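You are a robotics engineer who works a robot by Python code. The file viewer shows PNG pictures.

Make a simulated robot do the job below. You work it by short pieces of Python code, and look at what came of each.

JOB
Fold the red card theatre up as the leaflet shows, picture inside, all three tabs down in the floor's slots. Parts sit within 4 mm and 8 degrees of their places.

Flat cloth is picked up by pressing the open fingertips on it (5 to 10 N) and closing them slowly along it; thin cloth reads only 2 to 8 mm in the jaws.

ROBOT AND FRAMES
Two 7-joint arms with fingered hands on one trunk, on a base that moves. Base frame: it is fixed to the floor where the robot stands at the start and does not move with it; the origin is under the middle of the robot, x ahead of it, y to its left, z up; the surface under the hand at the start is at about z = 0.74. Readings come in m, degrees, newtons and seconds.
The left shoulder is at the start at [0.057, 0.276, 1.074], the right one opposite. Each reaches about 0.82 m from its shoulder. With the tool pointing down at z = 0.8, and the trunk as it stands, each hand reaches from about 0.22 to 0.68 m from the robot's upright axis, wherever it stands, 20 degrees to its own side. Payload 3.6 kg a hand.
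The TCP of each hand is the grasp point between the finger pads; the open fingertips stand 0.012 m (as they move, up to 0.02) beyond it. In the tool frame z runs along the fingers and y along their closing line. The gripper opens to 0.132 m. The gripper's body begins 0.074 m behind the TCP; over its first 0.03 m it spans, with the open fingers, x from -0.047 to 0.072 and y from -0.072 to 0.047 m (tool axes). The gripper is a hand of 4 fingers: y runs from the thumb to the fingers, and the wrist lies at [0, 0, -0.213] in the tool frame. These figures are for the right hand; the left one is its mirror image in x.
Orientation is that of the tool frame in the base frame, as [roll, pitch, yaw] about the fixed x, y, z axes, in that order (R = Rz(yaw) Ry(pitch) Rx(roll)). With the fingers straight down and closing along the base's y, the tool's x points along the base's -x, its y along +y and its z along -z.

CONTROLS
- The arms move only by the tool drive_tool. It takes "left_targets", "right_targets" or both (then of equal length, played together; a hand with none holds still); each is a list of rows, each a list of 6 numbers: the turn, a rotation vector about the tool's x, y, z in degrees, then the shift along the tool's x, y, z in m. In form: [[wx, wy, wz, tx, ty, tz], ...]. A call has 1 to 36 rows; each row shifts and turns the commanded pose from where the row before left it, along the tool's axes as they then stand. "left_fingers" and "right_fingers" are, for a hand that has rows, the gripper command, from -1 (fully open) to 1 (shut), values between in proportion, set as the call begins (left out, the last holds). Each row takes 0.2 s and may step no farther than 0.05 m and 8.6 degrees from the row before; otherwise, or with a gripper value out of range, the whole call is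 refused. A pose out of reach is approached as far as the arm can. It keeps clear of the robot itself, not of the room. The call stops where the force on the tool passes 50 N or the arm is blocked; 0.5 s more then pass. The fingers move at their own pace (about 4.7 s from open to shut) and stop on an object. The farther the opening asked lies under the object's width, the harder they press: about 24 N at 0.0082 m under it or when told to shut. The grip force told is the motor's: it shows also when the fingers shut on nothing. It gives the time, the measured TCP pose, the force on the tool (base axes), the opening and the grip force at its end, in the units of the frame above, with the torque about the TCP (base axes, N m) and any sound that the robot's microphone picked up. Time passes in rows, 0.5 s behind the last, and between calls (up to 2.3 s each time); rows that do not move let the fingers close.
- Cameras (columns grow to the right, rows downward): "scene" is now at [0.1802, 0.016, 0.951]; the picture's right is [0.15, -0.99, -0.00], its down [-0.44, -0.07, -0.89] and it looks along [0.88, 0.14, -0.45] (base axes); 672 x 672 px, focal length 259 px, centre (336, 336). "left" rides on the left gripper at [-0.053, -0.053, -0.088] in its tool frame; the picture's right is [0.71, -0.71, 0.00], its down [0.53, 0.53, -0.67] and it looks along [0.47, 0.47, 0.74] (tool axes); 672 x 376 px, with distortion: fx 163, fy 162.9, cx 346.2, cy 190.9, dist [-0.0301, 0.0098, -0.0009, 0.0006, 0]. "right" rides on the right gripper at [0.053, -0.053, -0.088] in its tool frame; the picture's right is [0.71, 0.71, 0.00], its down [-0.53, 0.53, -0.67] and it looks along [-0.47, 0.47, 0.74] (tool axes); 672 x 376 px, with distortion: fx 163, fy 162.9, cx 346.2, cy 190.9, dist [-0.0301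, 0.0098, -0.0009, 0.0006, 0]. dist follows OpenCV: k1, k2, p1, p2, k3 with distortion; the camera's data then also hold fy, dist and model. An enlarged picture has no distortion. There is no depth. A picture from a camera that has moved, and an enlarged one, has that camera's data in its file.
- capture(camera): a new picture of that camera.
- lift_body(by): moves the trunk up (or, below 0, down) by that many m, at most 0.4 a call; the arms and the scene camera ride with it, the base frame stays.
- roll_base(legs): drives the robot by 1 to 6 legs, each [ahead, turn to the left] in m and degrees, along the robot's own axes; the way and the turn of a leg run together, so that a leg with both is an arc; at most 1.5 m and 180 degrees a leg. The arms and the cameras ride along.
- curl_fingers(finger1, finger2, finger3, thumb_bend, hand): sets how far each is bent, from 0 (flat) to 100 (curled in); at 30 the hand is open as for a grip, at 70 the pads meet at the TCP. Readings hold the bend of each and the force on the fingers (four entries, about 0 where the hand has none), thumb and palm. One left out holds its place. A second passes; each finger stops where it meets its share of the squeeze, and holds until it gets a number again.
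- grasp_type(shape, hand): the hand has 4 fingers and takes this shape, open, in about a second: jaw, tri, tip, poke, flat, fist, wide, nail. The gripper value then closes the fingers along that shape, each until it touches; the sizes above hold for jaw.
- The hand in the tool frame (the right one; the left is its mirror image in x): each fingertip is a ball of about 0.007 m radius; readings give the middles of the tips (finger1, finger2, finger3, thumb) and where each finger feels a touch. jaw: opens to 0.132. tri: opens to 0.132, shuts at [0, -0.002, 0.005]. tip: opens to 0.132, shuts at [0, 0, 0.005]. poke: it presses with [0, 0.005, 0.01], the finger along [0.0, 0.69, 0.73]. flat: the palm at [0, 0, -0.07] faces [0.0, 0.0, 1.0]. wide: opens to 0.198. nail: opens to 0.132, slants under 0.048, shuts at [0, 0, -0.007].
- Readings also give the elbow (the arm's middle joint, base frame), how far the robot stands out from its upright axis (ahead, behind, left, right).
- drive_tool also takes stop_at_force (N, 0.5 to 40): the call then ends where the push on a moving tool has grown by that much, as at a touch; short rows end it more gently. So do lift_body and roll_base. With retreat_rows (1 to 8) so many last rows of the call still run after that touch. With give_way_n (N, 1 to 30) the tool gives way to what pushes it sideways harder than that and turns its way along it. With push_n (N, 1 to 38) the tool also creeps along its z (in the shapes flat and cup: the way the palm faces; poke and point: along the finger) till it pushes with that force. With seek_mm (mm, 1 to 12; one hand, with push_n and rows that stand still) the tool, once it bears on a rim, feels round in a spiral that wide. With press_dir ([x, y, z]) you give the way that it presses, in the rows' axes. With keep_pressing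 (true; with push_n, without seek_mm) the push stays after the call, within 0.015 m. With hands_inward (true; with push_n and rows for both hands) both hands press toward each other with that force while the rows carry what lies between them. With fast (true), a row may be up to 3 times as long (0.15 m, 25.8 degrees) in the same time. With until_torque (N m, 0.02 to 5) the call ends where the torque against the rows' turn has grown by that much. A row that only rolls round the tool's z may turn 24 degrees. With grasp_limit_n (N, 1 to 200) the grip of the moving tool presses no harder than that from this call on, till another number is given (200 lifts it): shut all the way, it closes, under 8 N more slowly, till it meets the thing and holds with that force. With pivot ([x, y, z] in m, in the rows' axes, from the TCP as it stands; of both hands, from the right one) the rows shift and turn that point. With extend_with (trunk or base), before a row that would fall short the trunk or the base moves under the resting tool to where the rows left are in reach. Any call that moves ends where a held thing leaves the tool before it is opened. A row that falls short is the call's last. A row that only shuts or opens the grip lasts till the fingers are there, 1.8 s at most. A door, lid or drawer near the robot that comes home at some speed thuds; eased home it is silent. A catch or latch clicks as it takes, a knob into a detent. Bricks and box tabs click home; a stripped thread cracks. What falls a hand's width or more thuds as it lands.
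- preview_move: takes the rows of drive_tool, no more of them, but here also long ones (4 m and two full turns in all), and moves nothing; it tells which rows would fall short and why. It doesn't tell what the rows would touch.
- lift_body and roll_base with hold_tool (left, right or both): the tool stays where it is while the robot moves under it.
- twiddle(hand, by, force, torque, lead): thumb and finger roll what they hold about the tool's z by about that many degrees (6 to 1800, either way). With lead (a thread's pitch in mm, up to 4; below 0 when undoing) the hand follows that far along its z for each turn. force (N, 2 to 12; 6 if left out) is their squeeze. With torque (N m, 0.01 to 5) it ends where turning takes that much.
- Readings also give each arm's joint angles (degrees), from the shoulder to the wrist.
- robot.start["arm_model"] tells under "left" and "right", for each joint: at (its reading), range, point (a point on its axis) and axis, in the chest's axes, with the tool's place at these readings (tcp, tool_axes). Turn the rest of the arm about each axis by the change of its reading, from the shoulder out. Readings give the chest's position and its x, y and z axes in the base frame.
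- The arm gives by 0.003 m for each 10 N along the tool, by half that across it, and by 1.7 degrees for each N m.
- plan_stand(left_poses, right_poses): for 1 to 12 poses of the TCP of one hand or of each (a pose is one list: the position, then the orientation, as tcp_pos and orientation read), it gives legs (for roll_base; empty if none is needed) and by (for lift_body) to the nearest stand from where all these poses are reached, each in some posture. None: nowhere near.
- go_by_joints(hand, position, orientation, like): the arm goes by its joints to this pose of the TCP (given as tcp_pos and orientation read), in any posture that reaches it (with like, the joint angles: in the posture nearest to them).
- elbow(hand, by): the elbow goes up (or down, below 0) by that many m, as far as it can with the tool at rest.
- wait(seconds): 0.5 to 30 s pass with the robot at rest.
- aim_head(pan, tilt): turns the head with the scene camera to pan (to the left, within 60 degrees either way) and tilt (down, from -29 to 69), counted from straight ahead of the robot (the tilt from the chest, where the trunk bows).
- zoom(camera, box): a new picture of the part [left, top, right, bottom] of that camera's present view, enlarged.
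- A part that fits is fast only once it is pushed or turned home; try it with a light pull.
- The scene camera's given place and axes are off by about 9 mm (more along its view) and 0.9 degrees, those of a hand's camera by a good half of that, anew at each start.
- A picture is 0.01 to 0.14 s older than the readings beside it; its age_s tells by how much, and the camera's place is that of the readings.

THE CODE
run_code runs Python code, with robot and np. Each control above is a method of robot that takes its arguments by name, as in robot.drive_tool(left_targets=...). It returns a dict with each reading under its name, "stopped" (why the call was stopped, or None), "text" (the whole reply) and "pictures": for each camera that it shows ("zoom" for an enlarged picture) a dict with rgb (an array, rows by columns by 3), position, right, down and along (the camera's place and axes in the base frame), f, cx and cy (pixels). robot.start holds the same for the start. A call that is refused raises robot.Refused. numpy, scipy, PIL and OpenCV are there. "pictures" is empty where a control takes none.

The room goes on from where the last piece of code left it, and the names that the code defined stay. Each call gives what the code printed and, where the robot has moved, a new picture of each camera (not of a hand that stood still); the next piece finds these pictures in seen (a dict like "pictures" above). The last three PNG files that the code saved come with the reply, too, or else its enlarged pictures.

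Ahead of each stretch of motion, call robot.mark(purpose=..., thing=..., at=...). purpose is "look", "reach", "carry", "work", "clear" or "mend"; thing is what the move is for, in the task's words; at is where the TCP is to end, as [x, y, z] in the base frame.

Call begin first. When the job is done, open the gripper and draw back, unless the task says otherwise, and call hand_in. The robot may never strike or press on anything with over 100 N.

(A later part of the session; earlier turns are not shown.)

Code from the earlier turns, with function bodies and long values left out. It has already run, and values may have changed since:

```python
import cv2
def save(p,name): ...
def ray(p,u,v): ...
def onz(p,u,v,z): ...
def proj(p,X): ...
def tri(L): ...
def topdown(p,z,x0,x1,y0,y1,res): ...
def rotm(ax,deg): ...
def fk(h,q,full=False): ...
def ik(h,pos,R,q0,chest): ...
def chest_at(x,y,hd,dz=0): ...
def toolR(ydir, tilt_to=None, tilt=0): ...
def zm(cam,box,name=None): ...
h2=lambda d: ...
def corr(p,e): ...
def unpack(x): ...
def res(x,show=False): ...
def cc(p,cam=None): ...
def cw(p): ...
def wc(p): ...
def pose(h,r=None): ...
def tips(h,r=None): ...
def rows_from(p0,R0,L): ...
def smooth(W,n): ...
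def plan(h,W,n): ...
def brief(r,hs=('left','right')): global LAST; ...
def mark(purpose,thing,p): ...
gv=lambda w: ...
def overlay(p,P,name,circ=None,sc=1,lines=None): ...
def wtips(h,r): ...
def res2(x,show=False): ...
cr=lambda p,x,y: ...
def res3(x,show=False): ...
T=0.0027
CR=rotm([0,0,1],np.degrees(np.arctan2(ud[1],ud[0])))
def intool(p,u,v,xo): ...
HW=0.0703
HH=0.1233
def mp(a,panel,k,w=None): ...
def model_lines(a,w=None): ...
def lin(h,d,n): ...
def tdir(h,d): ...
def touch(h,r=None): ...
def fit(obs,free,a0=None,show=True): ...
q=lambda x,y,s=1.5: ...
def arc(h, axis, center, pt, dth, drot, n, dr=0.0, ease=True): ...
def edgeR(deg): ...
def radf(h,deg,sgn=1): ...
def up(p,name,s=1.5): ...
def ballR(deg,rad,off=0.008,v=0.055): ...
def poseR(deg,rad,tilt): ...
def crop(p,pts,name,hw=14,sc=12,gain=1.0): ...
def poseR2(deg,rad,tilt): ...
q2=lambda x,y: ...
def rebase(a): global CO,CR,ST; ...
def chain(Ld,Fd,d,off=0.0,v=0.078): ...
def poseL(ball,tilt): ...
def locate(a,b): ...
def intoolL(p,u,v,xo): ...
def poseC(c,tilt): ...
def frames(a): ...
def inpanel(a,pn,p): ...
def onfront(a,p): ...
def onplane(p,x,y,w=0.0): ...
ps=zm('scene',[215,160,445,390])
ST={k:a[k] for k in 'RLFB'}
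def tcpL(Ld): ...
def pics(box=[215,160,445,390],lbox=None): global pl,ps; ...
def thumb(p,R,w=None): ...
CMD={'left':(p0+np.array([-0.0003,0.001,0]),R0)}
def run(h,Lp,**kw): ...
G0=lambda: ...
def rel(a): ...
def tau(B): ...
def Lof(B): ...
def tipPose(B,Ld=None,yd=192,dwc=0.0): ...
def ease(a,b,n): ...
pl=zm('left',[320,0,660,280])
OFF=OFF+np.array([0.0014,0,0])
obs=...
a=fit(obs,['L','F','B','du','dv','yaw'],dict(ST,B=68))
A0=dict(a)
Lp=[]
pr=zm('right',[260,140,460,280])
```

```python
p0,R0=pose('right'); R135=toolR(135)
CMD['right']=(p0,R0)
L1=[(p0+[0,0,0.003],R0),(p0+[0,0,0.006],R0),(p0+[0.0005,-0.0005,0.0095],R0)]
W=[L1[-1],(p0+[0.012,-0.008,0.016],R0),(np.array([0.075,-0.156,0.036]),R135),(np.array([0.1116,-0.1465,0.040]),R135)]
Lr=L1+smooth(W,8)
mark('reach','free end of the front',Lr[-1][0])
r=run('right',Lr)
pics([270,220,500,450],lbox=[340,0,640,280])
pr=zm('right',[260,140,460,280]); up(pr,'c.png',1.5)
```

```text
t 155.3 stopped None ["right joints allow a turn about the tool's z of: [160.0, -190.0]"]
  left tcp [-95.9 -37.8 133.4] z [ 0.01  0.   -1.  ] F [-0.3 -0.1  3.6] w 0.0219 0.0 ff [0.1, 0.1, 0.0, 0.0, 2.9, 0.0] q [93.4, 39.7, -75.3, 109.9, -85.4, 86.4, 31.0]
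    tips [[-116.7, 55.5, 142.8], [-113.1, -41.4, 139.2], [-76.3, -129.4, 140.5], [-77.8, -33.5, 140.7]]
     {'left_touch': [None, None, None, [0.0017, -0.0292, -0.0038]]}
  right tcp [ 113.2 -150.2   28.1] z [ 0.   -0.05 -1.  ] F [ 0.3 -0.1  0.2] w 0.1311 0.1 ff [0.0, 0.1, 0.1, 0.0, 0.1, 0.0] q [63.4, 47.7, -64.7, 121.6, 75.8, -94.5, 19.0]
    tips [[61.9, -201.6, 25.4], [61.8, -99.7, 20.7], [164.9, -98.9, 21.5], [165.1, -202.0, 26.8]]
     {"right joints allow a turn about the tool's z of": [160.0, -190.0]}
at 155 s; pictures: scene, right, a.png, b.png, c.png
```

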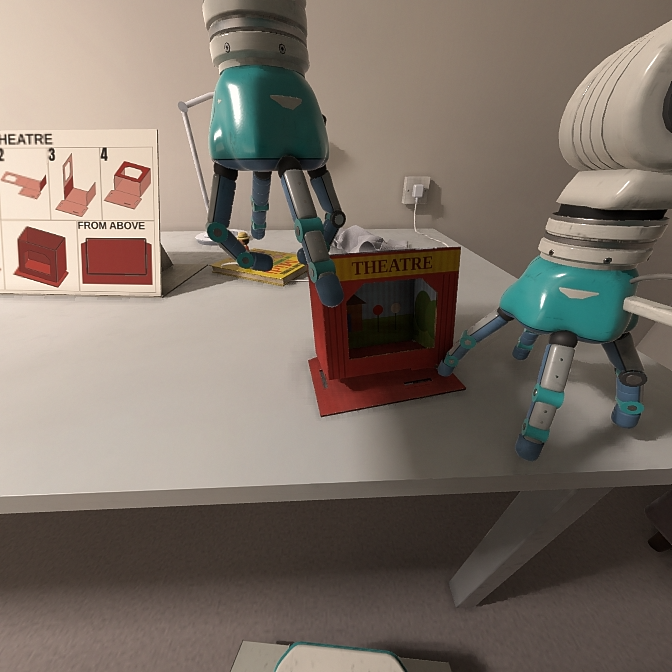

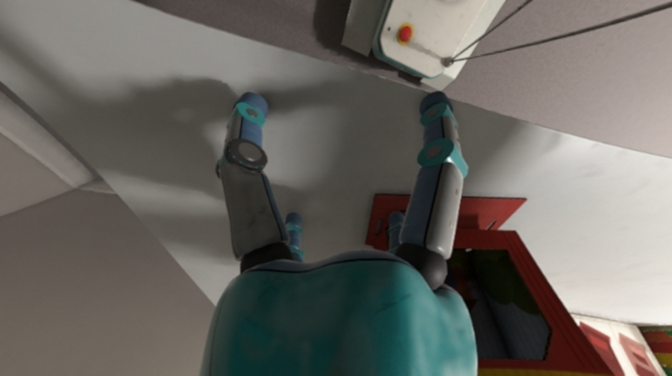

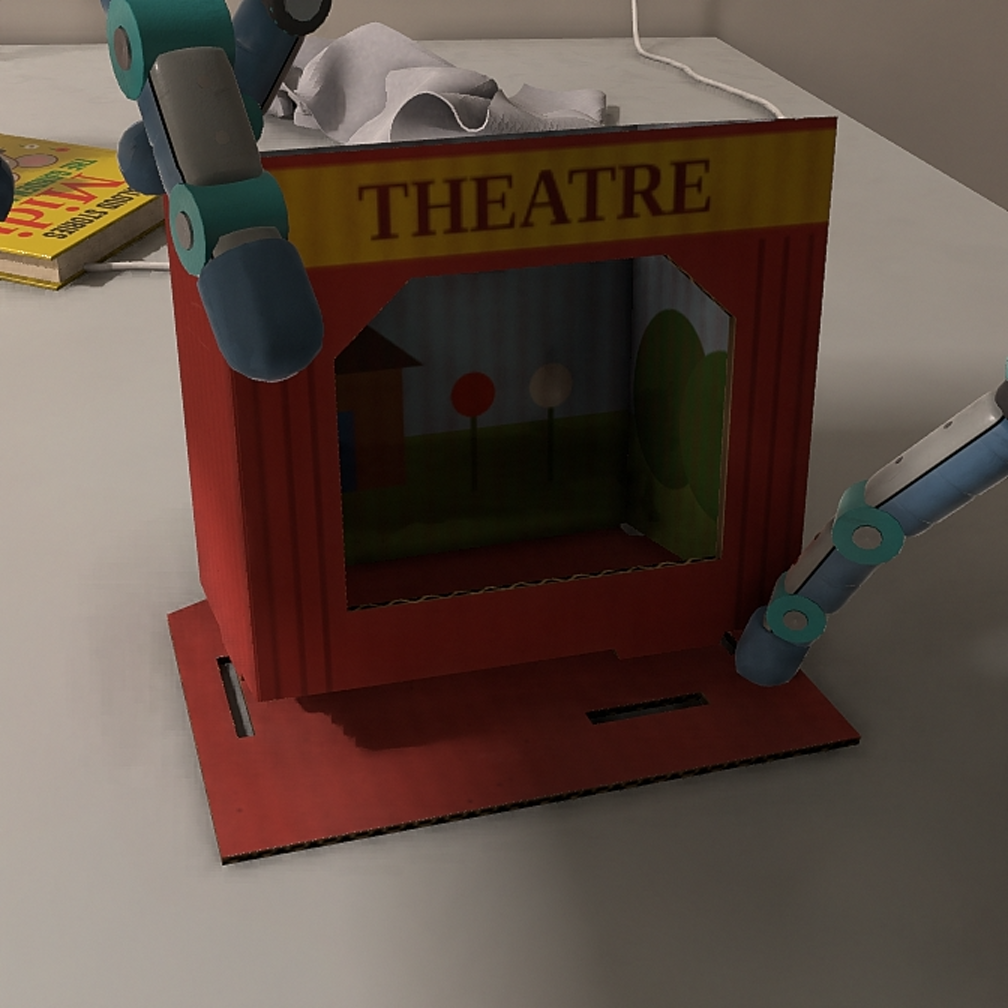

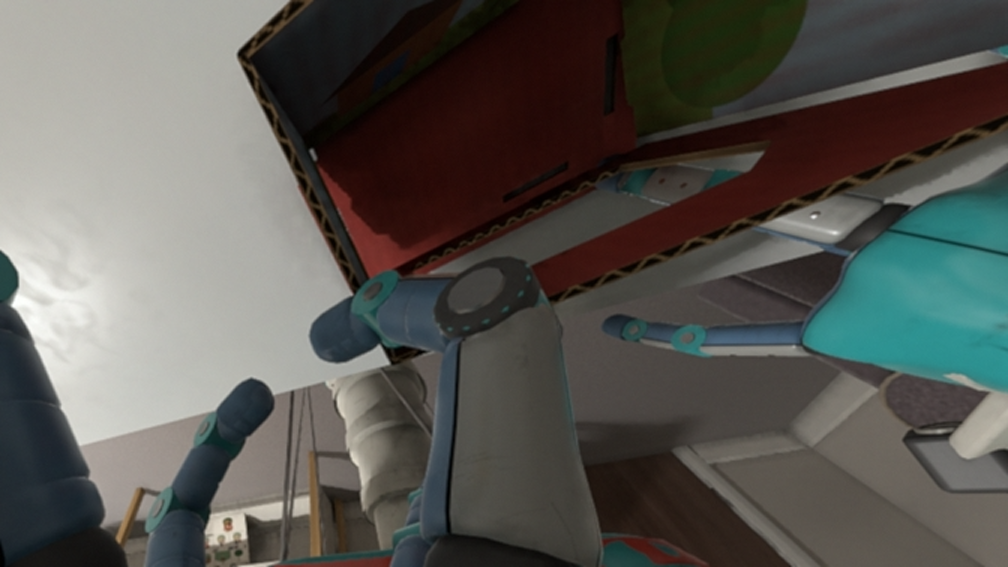

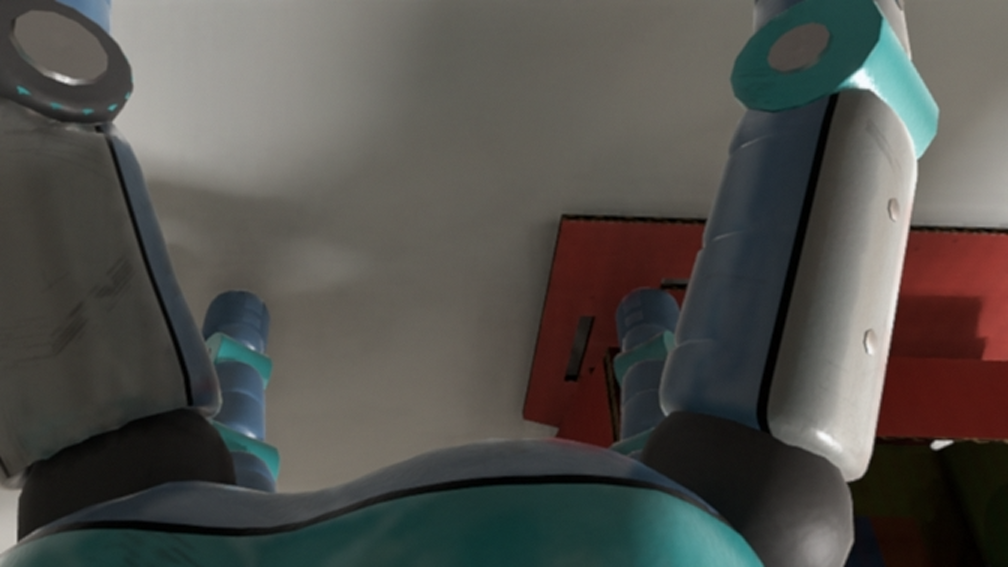

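```python
obs=[(ps,'F','Ftop',0,q(838,117)),(ps,'F','FcB',0,q(265,700)),(ps,'L','FcB',0,q(256,696)),(ps,'F','w6',0,q(346,612)),(ps,'F','w5',0,q(335,359)),(ps,'F','w4',0,q(407,279)),(ps,'F','w3',0,q(665,254)),(ps,'F','w2',0,q(736,318)),(ps,'F','w1',0,q(722,559)),(ps,'F','tF4',0,q(614,649)),
     (ps,'B','roofR',T,q(426,366)),(ps,'B','fl1',T,q(473,395)),(ps,'B','fl2',T,q(550,386)),
     (ps,'G','flBL',T,q(167,615)),(ps,'G','flFL',T,q(221,857)),(ps,'G','flFR',T,q(860,737)),(ps,'G','sL1',T,q(216,657)),(ps,'G','sL4',T,q(238,738)),(ps,'G','sF1',T,q(585,713)),(ps,'G','sF2',T,q(701,692))]
a=fit(obs,['L','F','B','du','dv','yaw'],dict(A0,B=75)); rel(a)
a3=fit(obs,['L','F','B','du','dv','yaw','pitch'],a)
print('front tip corner',mp(a,'F','Fbot',0)*1000,'tab',mp(a,'F','tF2',0)*1000,mp(a,'F','tF3',0)*1000)
print('ball on front',onfront(a,tips('right')[1]))
overlay(pl,[],'b.png',sc=1.5,lines=model_lines(a))
overlay(ps,[tips('right')[1]],'a.png',circ=0.007,sc=1.5,lines=model_lines(a,0))
```

```text
{'L': 91.54, 'F': 87.09, 'B': 73.98, 'du': 4.81, 'dv': -6.39, 'yaw': -2.46} res [-0.4, 0.1, -2.2, 0.7, -0.6, 2.3, 1.2, -1.6, -0.2, -1.8, 2.3, 0.5, -0.5, 0.7, 1.1, -0.4, 0.0, -1.3, -0.8, 1.4, -2.2, -0.7, -0.1, -0.7, 0.5, -1.1, 0.5, -0.7, 0.5, 0.4, 0.1, 1.0, 0.3, -0.5, -0.3, -0.5, 0.2, -0.4, -0.0, 0.3]
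link point on L: s,v,off(out+) [ 65.8 127.3   4.6]
{'L': 91.57, 'F': 86.84, 'B': 74.02, 'du': 4.96, 'dv': -6.22, 'yaw': -2.5, 'pitch': -0.31} res [-0.7, 0.4, -2.1, 0.4, -0.4, 2.0, 1.3, -1.8, -0.3, -1.9, 2.1, 0.6, -0.7, 0.9, 1.0, -0.2, 0.4, -1.0, -0.5, 1.7, -2.3, 0.0, -0.2, 0.1, 0.3, -0.3, 0.8, -0.3, 0.6, -0.2, 0.1, 0.7, 0.5, -0.2, -0.2, -0.6, 0.2, -0.5, -0.1, 0.3]
front tip corner [ 73.3921 -91.6962  26.2973] tab [ 51.3105 -91.1571  22.9639] [ 24.1377 -89.4699  22.4208]
ball on front [129.3  -7.4   8.2]
at 155 s; pictures: b.png, a.png
```

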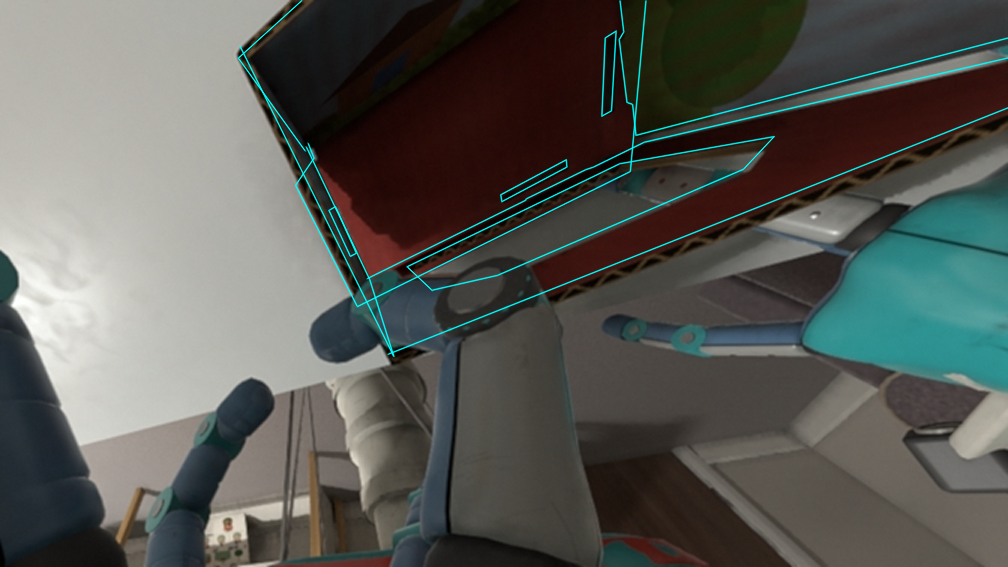

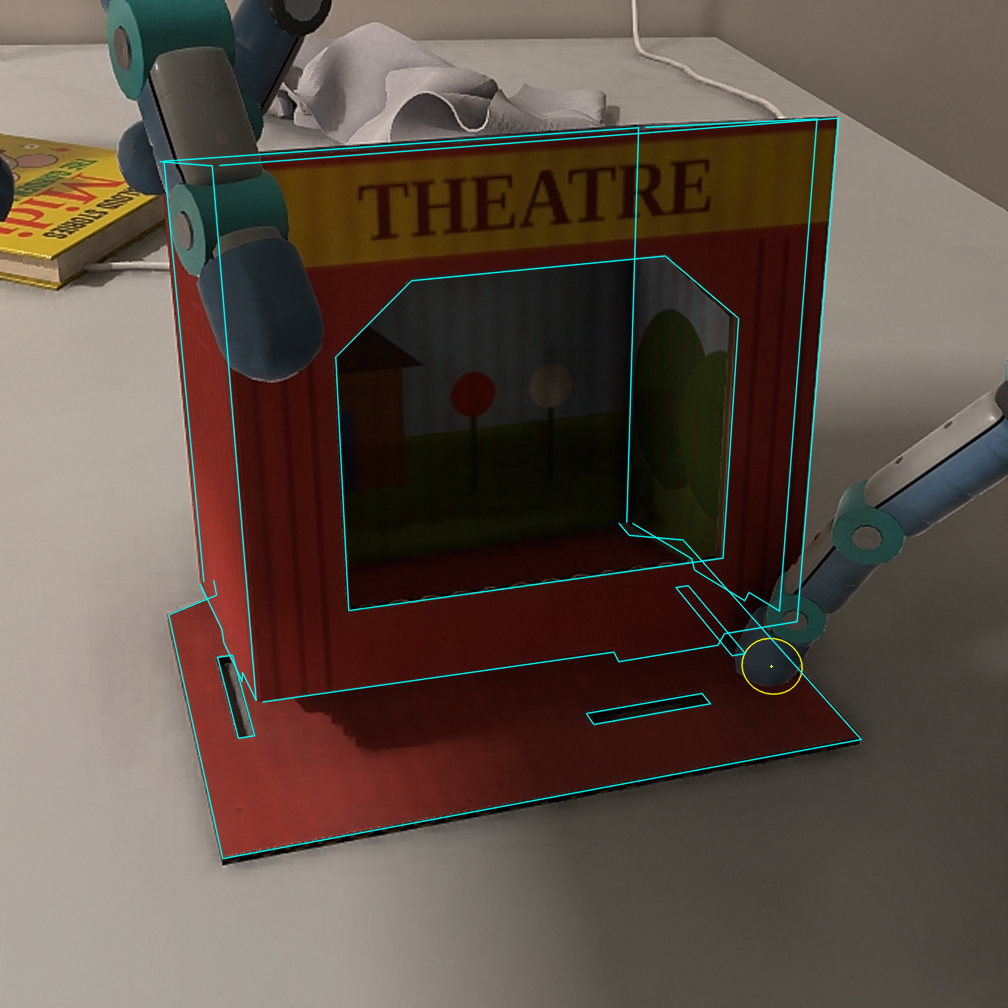

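```python
def rebase2(a):
    Wd={h:(cw(CMD[h][0]),CR@CMD[h][1]) for h in CMD}
    rebase(a)
    for h in Wd: CMD[h]=(wc(Wd[h][0]),CR.T@Wd[h][1])
rebase2(a); print(ST)
CMD['right']=pose('right')
def leftStep(a0,B1,L1,s0,n,f=None):
    # rolling link from state a0 to (B1,L1); hand keeps its orientation
    def P(B,Ld): return mp({'B':B,'L':Ld},'L',(-HW-(s0-0.005*np.radians(B-a0['B'])),HH+0.005),0.0)
    p,R=CMD['left']; f=ease(0,1,n) if f is None else f
    return [(p+P(a0['B']+t*(B1-a0['B']),a0['L']+t*(L1-a0['L']))-P(a0['B'],a0['L']),R) for t in f]
Ll=leftStep(ST,83.5,90.0,0.0665,10,[0.0,0.04,0.14,0.28,0.44,0.6,0.75,0.87,0.96,1.0])
b0=tips('right')[1]; print(b0*1000)
pr0,Rr0=CMD['right']
bs=[(0,-4,0.5),(0,-6.5,2.5),(0,-7,5.5),(0,-7,7),(0,-6.5,7),(0,-5.5,7),(0,-4.3,7),(0,-3.1,7),(0,-2.1,7),(0,-1.5,7)]
Lr=[(pr0+np.array(d)/1000,Rr0) for d in bs]
def run2(Ll,Lr,**kw):
    r=robot.drive_tool(left_targets=rows_from(*CMD['left'],Ll),right_targets=rows_from(*CMD['right'],Lr),**kw); brief(r)
    for h,L in (('left',Ll),('right',Lr)): CMD[h]=(np.array(L[-1][0]),L[-1][1]) if r['stopped'] is None else pose(h)
    return r
mark('work','walls of the theatre, tabs over the slots',Ll[-1][0])
r=run2(Ll,Lr)
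pics([280,235,490,445],lbox=[340,0,640,280])
pr=zm('right',[350,180,430,260]); up(pr,'c.png',1.5)
```

```text
{'R': np.float64(89.61072401002194), 'L': np.float64(91.53689556917365), 'F': np.float64(87.09280591438419), 'B': np.float64(73.98015101716)}
[ 60.9433 -90.7864  20.685 ]
t 157.7 stopped None ["left joints allow a turn about the tool's z of: [200.0, -140.0]", "right joints allow a turn about the tool's z of: [160.0, -190.0]"]
  left tcp [-101.5  -59.7  128.6] z [ 0.01  0.   -1.  ] F [-1.2 -0.8  5.2] w 0.0212 0.1 ff [0.0, 0.0, 0.1, 0.0, 4.8, 0.0] q [93.2, 39.0, -75.5, 114.2, -86.3, 85.8, 35.7]
    tips [[-126.1, 32.7, 138.0], [-118.5, -64.0, 134.4], [-78.1, -150.4, 135.7], [-82.8, -54.9, 135.2]]
     {'left_touch': [None, None, None, [0.001, -0.0361, -0.0045]], "left joints allow a turn about the tool's z of": [200.0, -140.0]}
  right tcp [ 113.8 -139.9   36.9] z [ 0.01 -0.05 -1.  ] F [-0.2  0.1  1. ] w 0.1311 0.1 ff [0.0, 0.1, 0.1, 0.1, 0.0, 0.1] q [64.0, 48.0, -64.1, 122.3, 76.8, -95.2, 19.6]
    tips [[64.7, -193.4, 34.2], [61.0, -91.7, 27.9], [163.3, -86.5, 30.3], [167.8, -189.5, 35.7]]
     {"right joints allow a turn about the tool's z of": [160.0, -190.0]}
at 158 s; pictures: scene, right, left, a.png, b.png, c.png
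```

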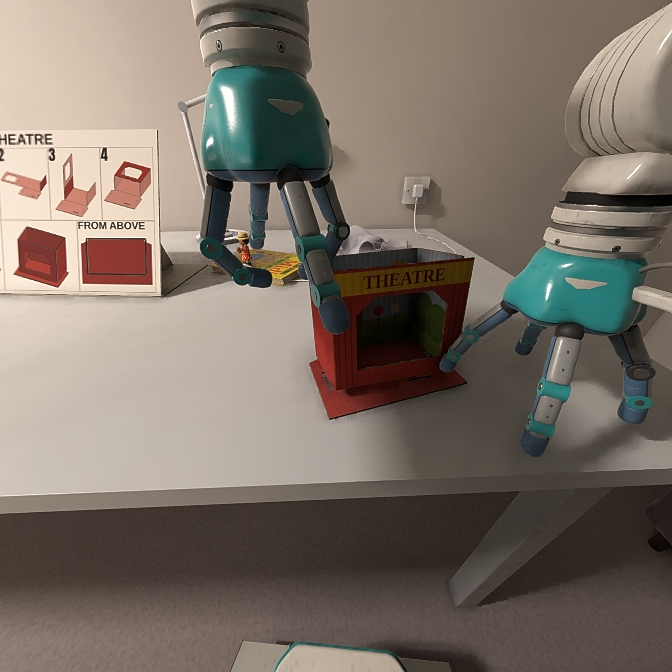

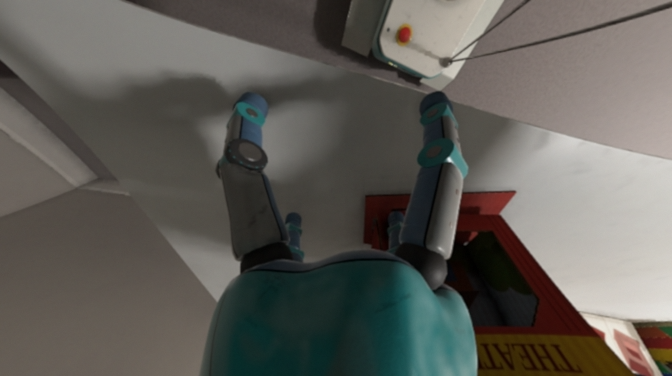

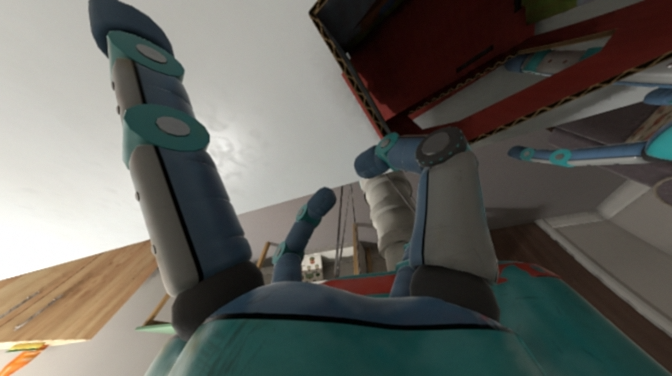

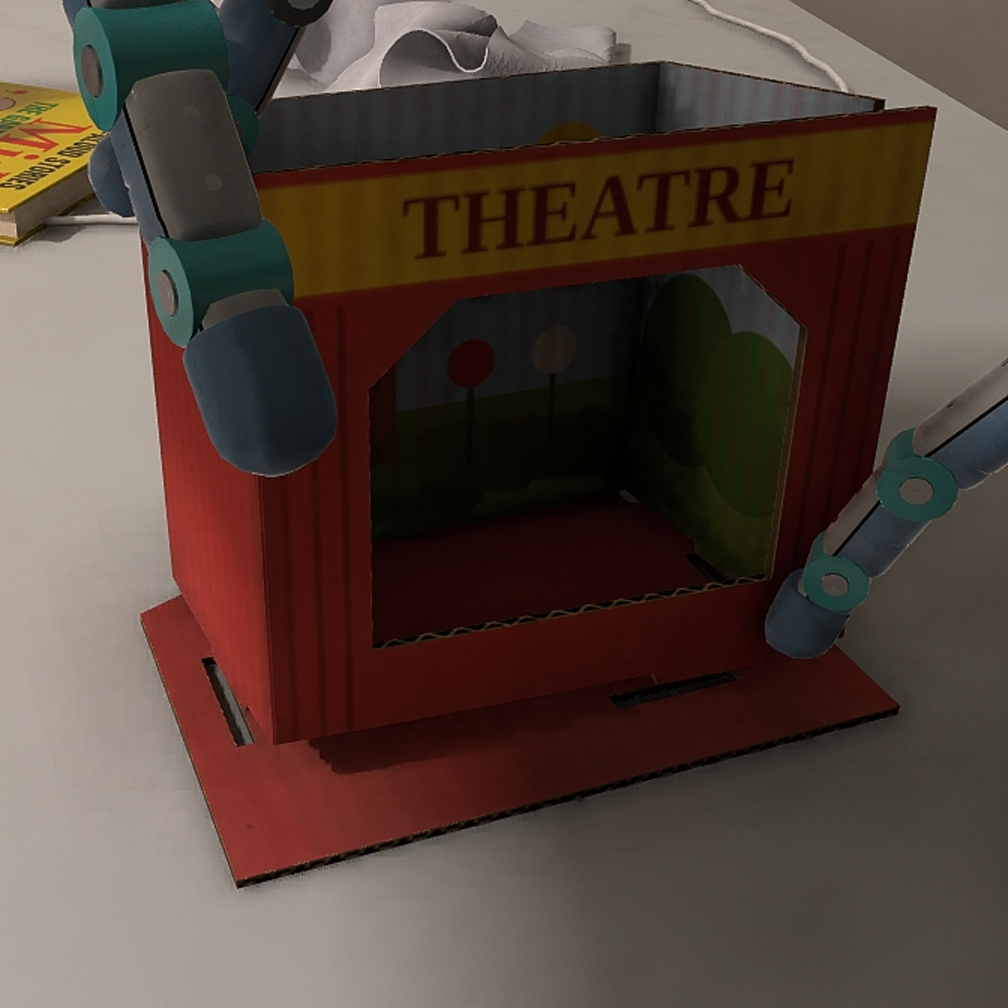

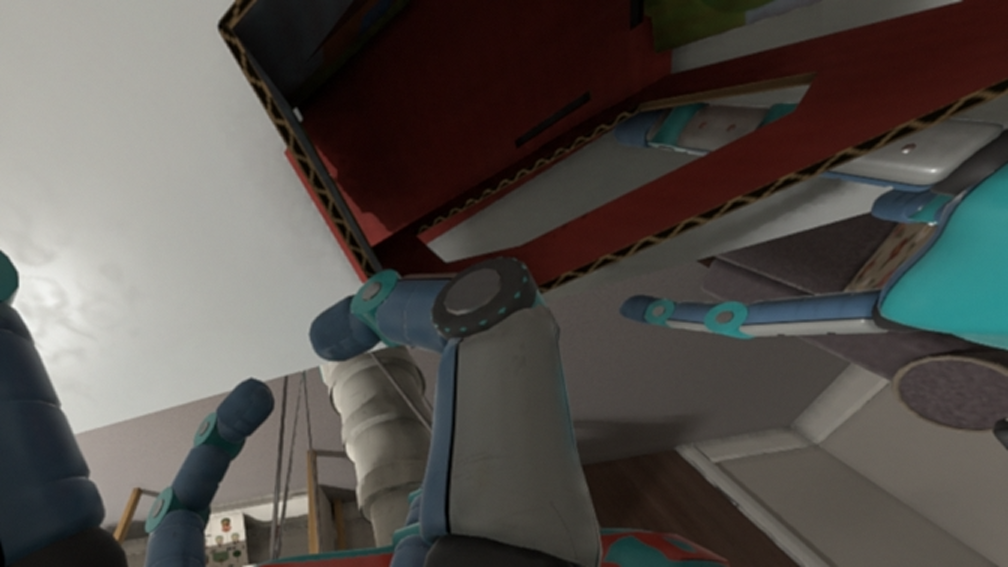

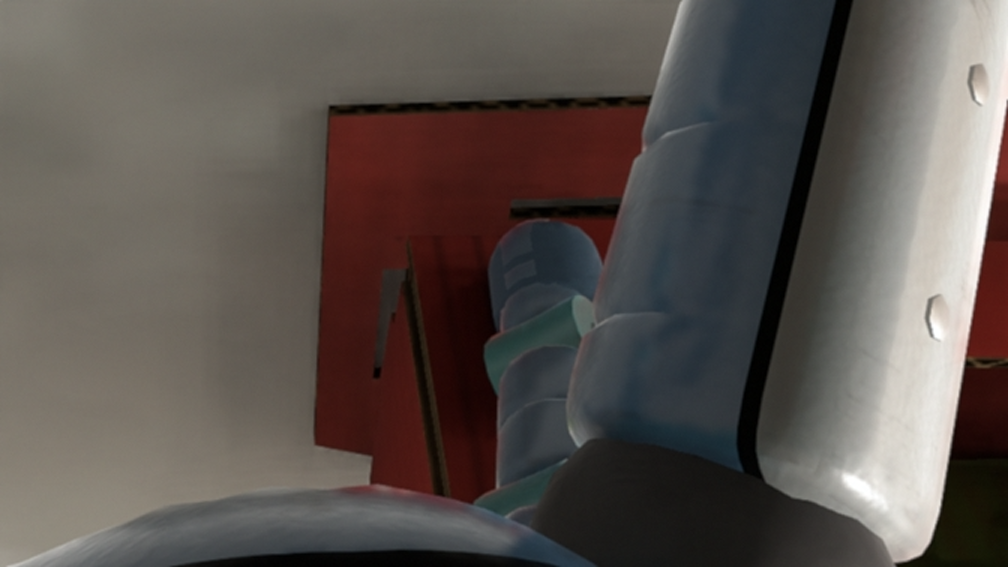

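```python
obs=[(ps,'F','Ftop',0,q(936,107)),(ps,'F','FcB',0,q(281,744)),(ps,'L','FcB',0,q(272,740)),(ps,'F','w6',0,q(373,650)),(ps,'F','w5',0,q(369,389)),(ps,'F','w4',0,q(456,299)),(ps,'F','w3',0,q(741,263)),(ps,'F','w2',0,q(808,328)),(ps,'F','w1',0,q(772,579)),(ps,'F','tF4',0,q(653,676)),
     (ps,'B','fl1',T,q(471,363)),(ps,'B','fl2',T,q(553,350)),(ps,'B','RcT',T,q(659,63)),(ps,'R','Rtop',T,q(875,100)),
     (ps,'G','flBL',T,q(140,614)),(ps,'G','flFL',T,q(236,880)),(ps,'G','flFR',T,q(899,705)),(ps,'G','sL1',T,q(201,659)),(ps,'G','sL4',T,q(237,746)),(ps,'G','sF1',T,q(610,697)),(ps,'G','sF4',T,q(616,710)),(ps,'G','sF3',T,q(739,680))]
a=fit(obs,['R','L','F','B','du','dv','yaw'],dict(ST,B=84)); rel(a)
print('ball on front',onfront(a,tips('right')[1]))
for pn,ks in (('L',['tL2','tL3']),('R',['tR2','tR3']),('F',['tF2','tF3','Fbot'])):
    for k in ks: print(k,np.round(inpanel(a,'G',mp(a,pn,k,T/2))*1000,1))
overlay(ps,[tips('right')[1]]+thumb(*pose('left')),'a.png',circ=0.007,sc=1.5,lines=model_lines(a,0))
def bright(p,name,g=0.6,s=1.5):
    im=(255*(p['rgb']/255.0)**g).astype(np.uint8); save(cv2.resize(im,None,fx=s,fy=s,interpolation=cv2.INTER_CUBIC),name)
z1=zm('scene',[295,345,375,425]); bright(z1,'b.png')
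z2=zm('left',[350,100,450,200]); bright(z2,'c.png')
```

```text
{'R': 88.94, 'L': 92.62, 'F': 83.42, 'B': 81.17, 'du': -1.23, 'dv': 0.9, 'yaw': 4.86} res [0.9, 0.2, -1.6, 0.4, -0.5, 1.7, 0.6, -1.1, 0.7, -2.2, 0.9, 0.8, -2.8, 0.6, 1.6, -0.0, 0.7, -1.6, -0.7, 0.1, -1.1, -0.1, -0.6, -0.9, 2.4, 0.4, -0.0, -0.1, -0.2, 0.2, 0.9, 1.2, -0.2, 1.4, -0.4, -0.4, -0.5, 0.6, -0.9, -0.3, 1.4, -1.2, -1.0, -1.2]
link point on L: s,v,off(out+) [ 66.2 127.   11.2]
ball on front [121.9  10.1  10.8]
tL2 [-67.5 -62.9   9.1]
tL3 [-68.6 -38.4   5.2]
tR2 [ 71.  -38.1   5.5]
tR3 [ 71.4 -63.    9.5]
tF2 [ 51.4 -88.6  13.2]
tF3 [ 24.2 -86.8  12.6]
Fbot [ 73.4 -89.6  16.7]
at 158 s; pictures: a.png, b.png, c.png
```

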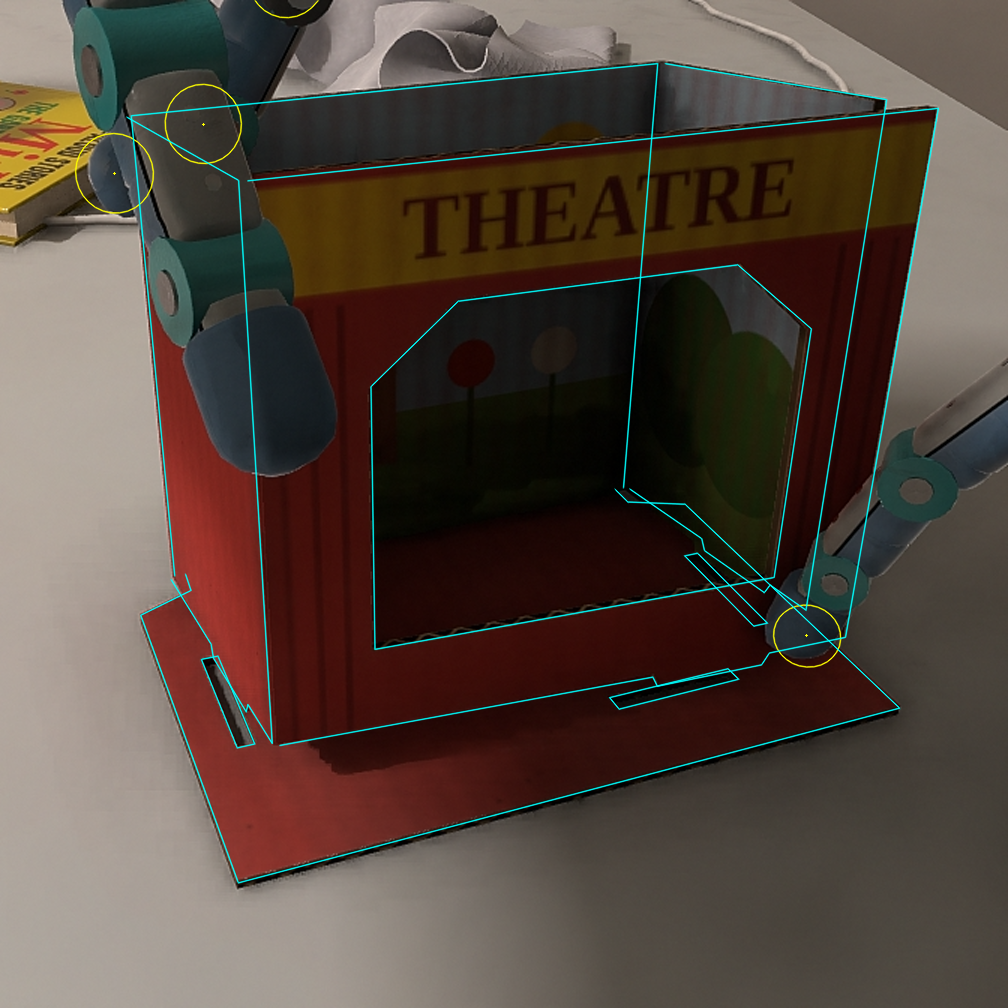

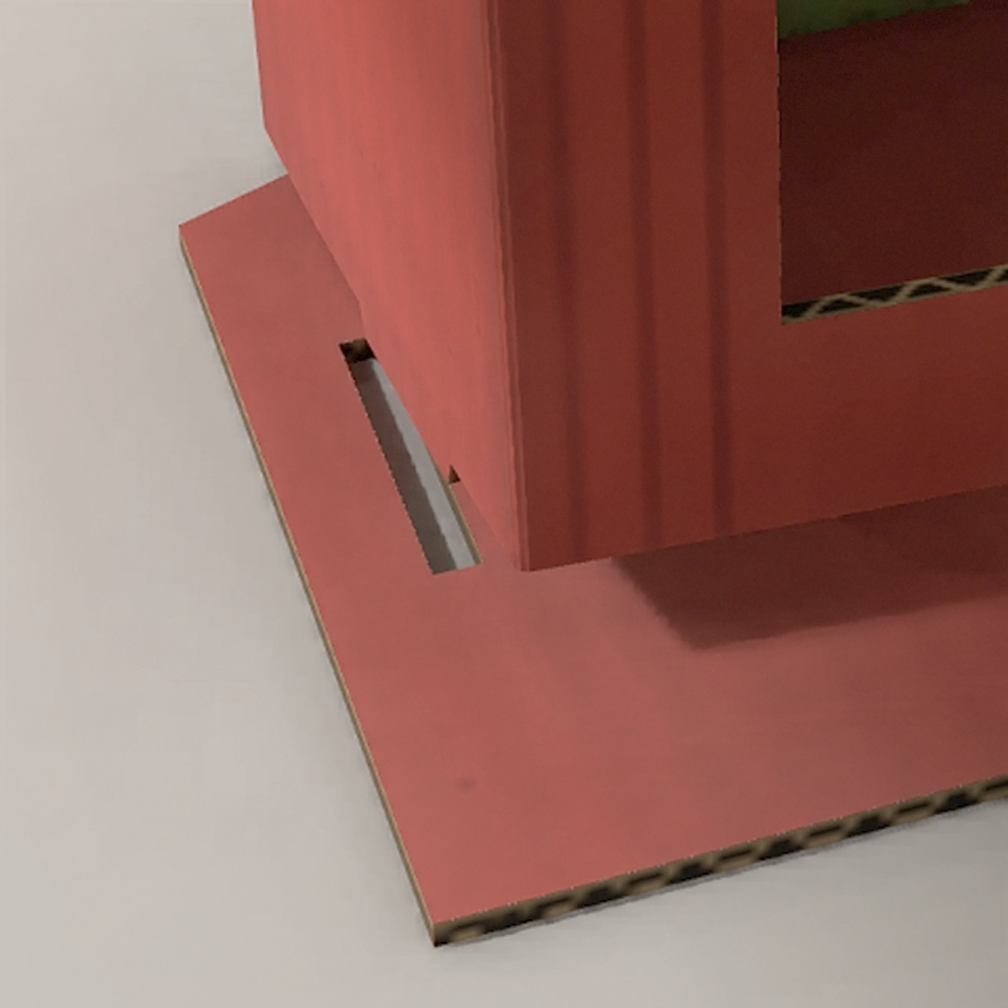

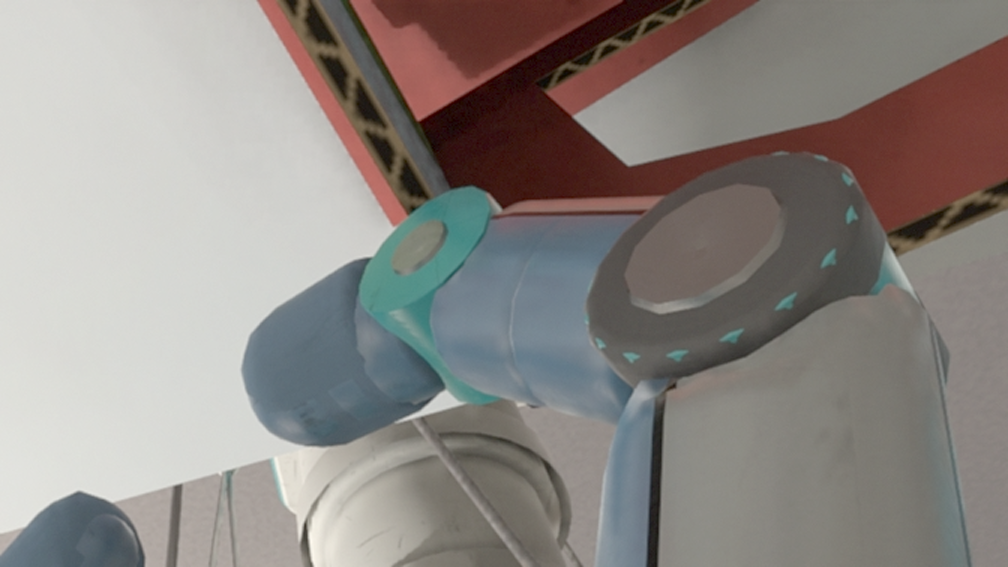

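```python
rebase2(a); print(ST)
f=ease(0,1,6)
Lb=leftStep(ST,84.0,90.0,0.067,6,f)
ct=np.array([0.001,-0.0361,-0.0045])
Ll=[]
for (p,R),t in zip(Lb,f):
    R2=rotm([0,1,0],8*t)@R; Ll.append((p+R@ct-R2@ct+np.array([0,-0.0004*t,0]),R2))
b0=tips('right')[1]; print(b0*1000)
pr0,Rr0=CMD['right']; d=np.array([0.059,-0.093,0.027])-b0
Lr=[(pr0+d*t,Rr0) for t in f]
mark('work','walls of the theatre, tabs over the slots',Ll[-1][0])
r=run2(Ll,Lr)
pics([280,235,490,445])
z1=zm('scene',[295,345,375,425]); bright(z1,'b.png')
pr=zm('right',[350,180,430,260]); bright(pr,'c.png')
```

```text
{'R': np.float64(88.94272990752397), 'L': np.float64(92.61794196951445), 'F': np.float64(83.42458664228711), 'B': np.float64(81.16694383443013)}
[ 54.1757 -97.5423  27.8681]
t 159.4 stopped None ["left joints allow a turn about the tool's z of: [200.0, -140.0]", "right joints allow a turn about the tool's z of: [160.0, -190.0]"]
  left tcp [-108.   -58.7  131.5] z [-0.13  0.01 -0.99] F [-0.6 -1.4  4. ] w 0.0219 0.0 ff [0.0, 0.0, 0.1, 0.0, 4.0, 0.0] q [95.9, 34.4, -77.3, 109.6, -82.0, 91.6, 35.6]
    tips [[-122.7, 35.4, 143.6], [-124.4, -61.5, 139.7], [-92.1, -151.2, 136.0], [-89.2, -56.4, 136.5]]
     {'left_touch': [None, None, None, [0.0008, -0.0371, -0.0046]], "left joints allow a turn about the tool's z of": [200.0, -140.0]}
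  right tcp [ 108.3 -145.6   35. ] z [ 0.   -0.05 -1.  ] F [-0.5  0.1  0.4] w 0.1311 0.0 ff [0.0, 0.1, 0.0, 0.0, 0.0, 0.1] q [64.0, 48.3, -64.0, 121.2, 76.8, -94.9, 18.3]
    tips [[54.8, -194.7, 32.3], [59.1, -93.1, 27.0], [162.1, -96.6, 28.4], [157.8, -199.6, 33.8]]
     {"right joints allow a turn about the tool's z of": [160.0, -190.0]}
at 159 s; pictures: scene, right, left, a.png, b.png, c.png
```

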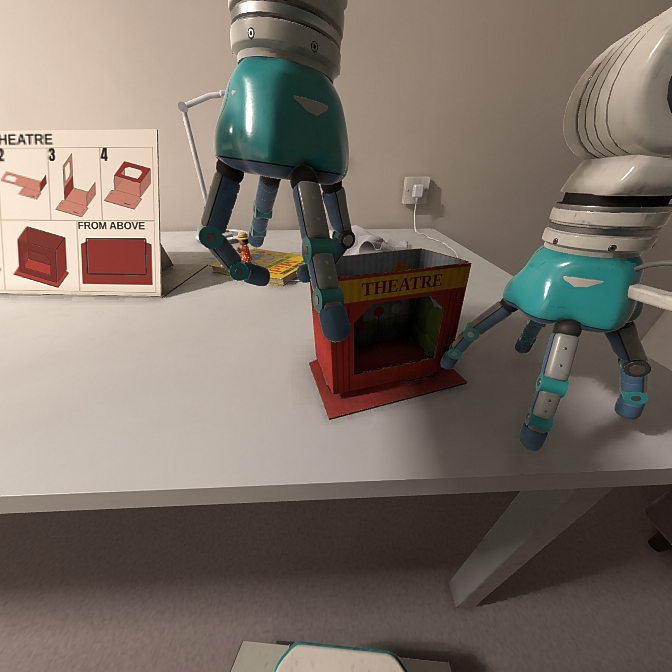

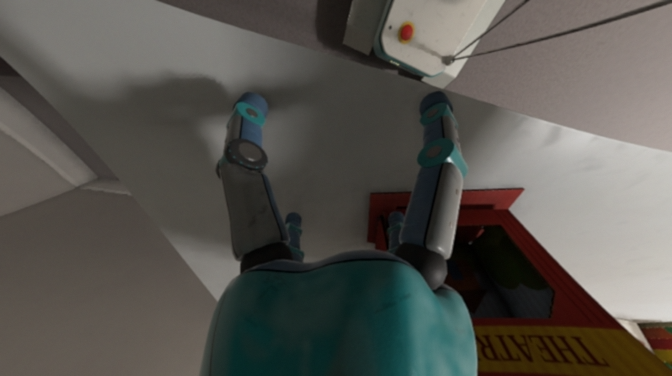

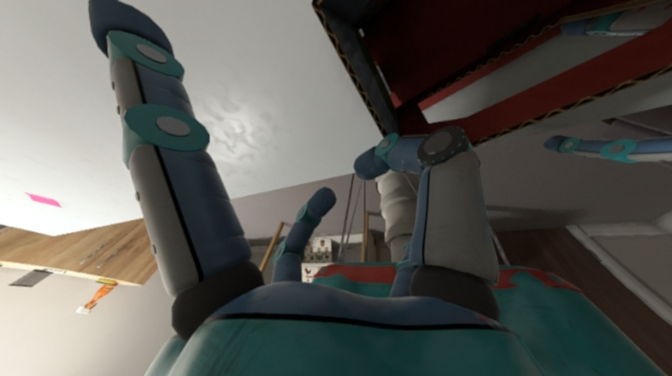

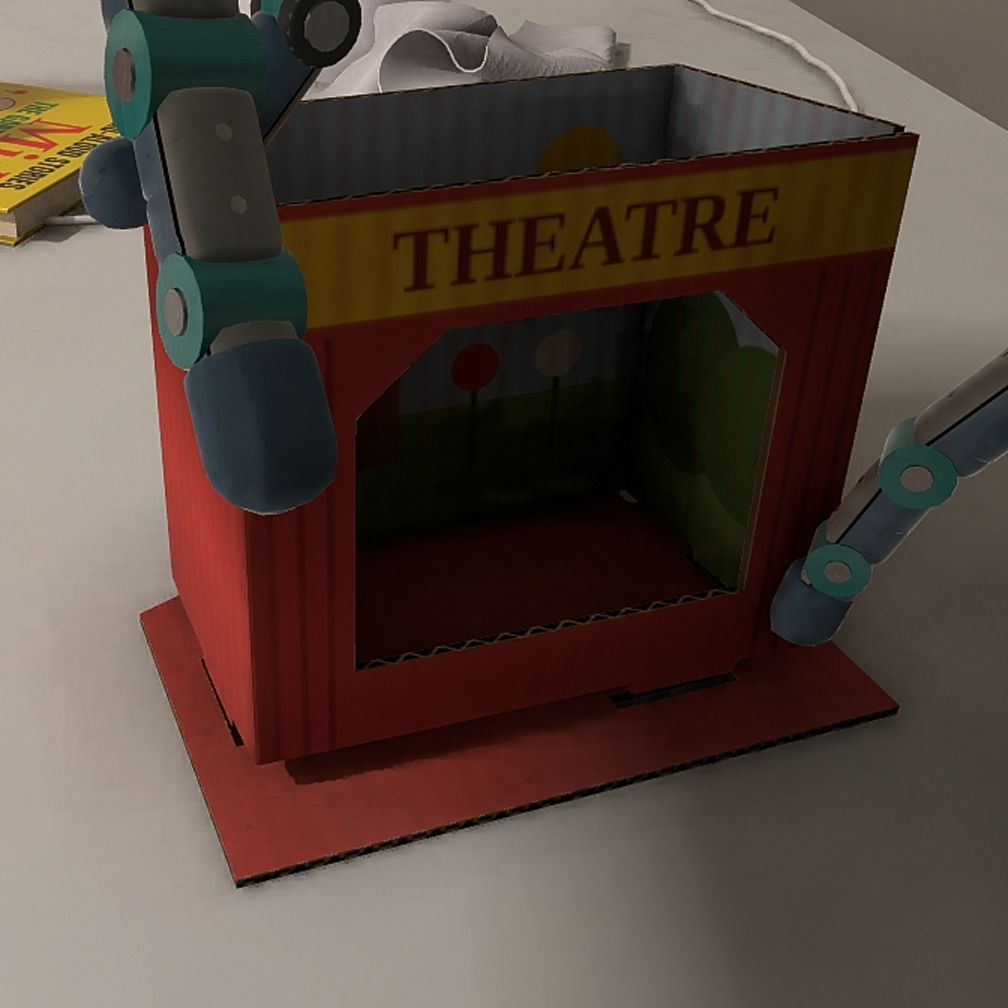

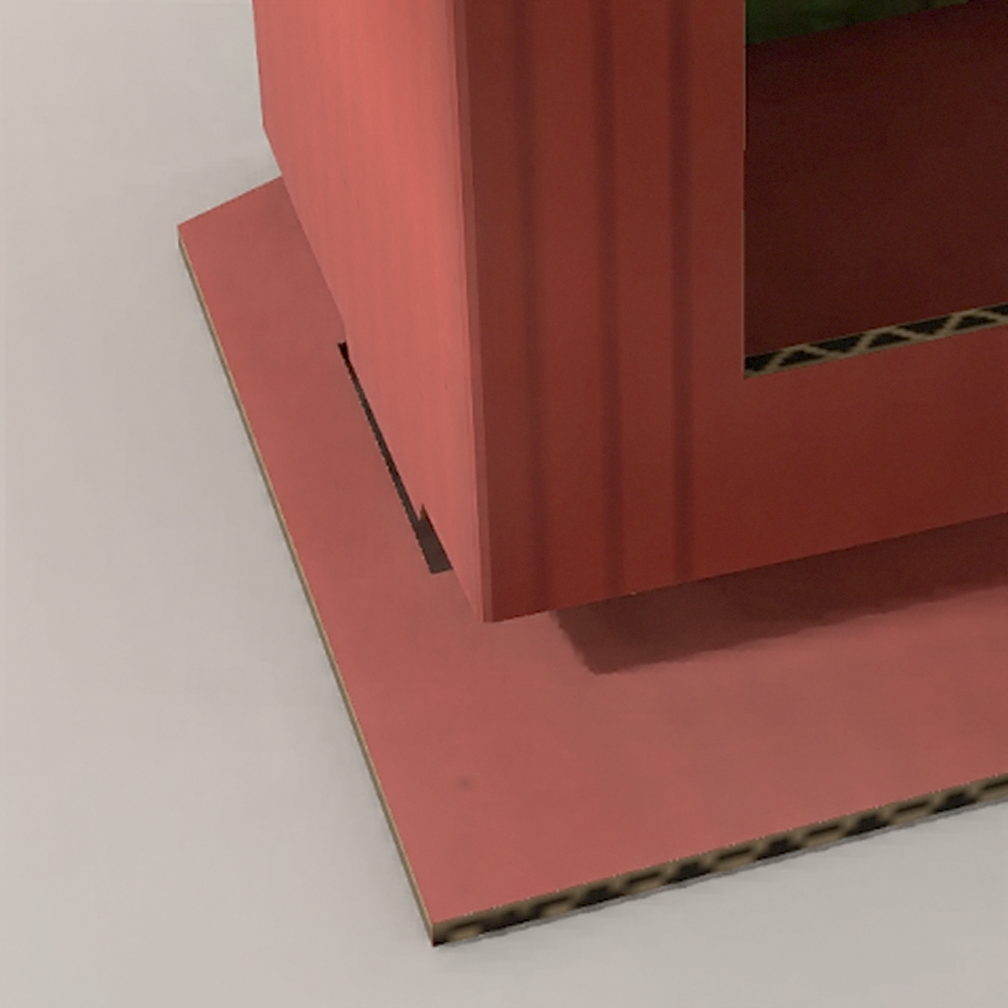

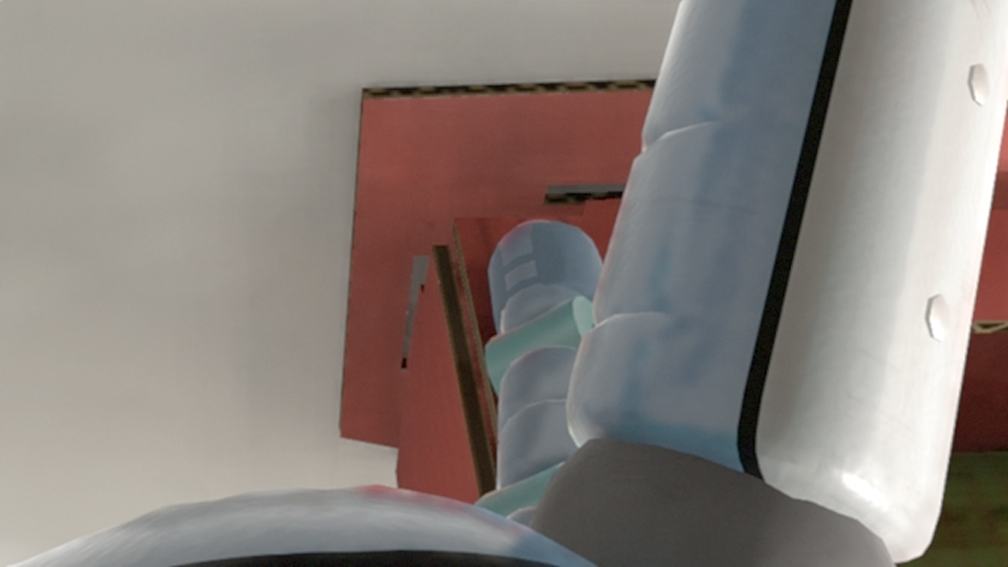

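```python
obs=[(ps,'F','Ftop',0,q(919,134)),(ps,'F','w6',0,q(356,672)),(ps,'F','w5',0,q(356,420)),(ps,'F','w4',0,q(444,330)),(ps,'F','w3',0,q(724,289)),(ps,'F','w2',0,q(788,352)),(ps,'F','w1',0,q(747,592)),(ps,'F','tF4',0,q(627,687)),
     (ps,'B','fl1',T,q(475,367)),(ps,'B','fl2',T,q(558,353)),(ps,'B','RcT',T,q(673,67)),(ps,'R','Rtop',T,q(897,126)),
     (ps,'G','flBL',T,q(140,614)),(ps,'G','flFL',T,q(236,880)),(ps,'G','flFR',T,q(899,705)),(ps,'G','sL1',T,q(201,659)),(ps,'G','sL4',T,q(237,746)),(ps,'G','sF1',T,q(610,697)),(ps,'G','sF4',T,q(616,710)),(ps,'G','sF3',T,q(739,680)),
     (z1,'G','sL1',T,q(338,344)),(z1,'G','sL4',T,q(431,574)),(z1,'F','FcB',0,q(495,623)),(z1,'L','FcB',0,q(482,617)),(z1,'L','tL2',0,q(419,521)),(z1,'L','tL1',0,q(422,504))]
a=fit(obs,['R','L','F','B','du','dv','yaw'],dict(ST,B=84,L=90,F=88)); rel(a)
def tabs(a):
    print('ball on front',onfront(a,tips('right')[1]))
    for pn,ks in (('L',['tL2','tL3']),('R',['tR2','tR3']),('F',['tF2','tF3','Fbot'])):
        print([(k,np.round(inpanel(a,'G',mp(a,pn,k,T/2))*1000,1).tolist()) for k in ks])
tabs(a)
z2=zm('scene',[400,330,450,380]); bright(z2,'a.png',0.4)
z3=zm('right',[372,190,402,220]); bright(z3,'c.png',0.7)
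z4=zm('scene',[310,358,350,398]); bright(z4,'b.png',0.7)
```

```text
{'R': 88.5, 'L': 89.52, 'F': 88.76, 'B': 84.25, 'du': 0.0, 'dv': 0.04, 'yaw': 0.04} res [1.1, 0.5, 0.2, -0.9, 0.3, -1.9, 0.5, 1.1, -2.3, 1.2, 1.2, -0.4, -0.7, -1.3, -0.3, 0.6, -1.1, -0.4, -0.9, -0.6, 2.7, 0.2, -0.0, -0.3, -0.4, 0.3, 0.9, 1.4, -0.4, 1.2, -0.5, -0.3, -0.6, 0.8, -1.0, -0.3, 1.3, -1.3, -1.1, -1.3, -0.4, -0.2, 0.4, 1.4, 1.3, 0.8, -3.4, 0.5, 1.0, -1.1, 1.4, -1.2]
link point on L: s,v,off(out+) [ 66.7 128.9   9.5]
ball on front [130.4  14.9  10. ]
[('tL2', [-70.8, -63.3, 5.7]), ('tL3', [-70.6, -38.6, 3.2])]
[('tR2', [71.3, -38.3, 3.5]), ('tR3', [71.9, -63.3, 6.1])]
[('tF2', [47.3, -84.6, 8.1]), ('tF3', [20.1, -83.9, 7.6]), ('Fbot', [69.4, -85.0, 11.4])]
at 159 s; pictures: a.png, c.png, b.png
```

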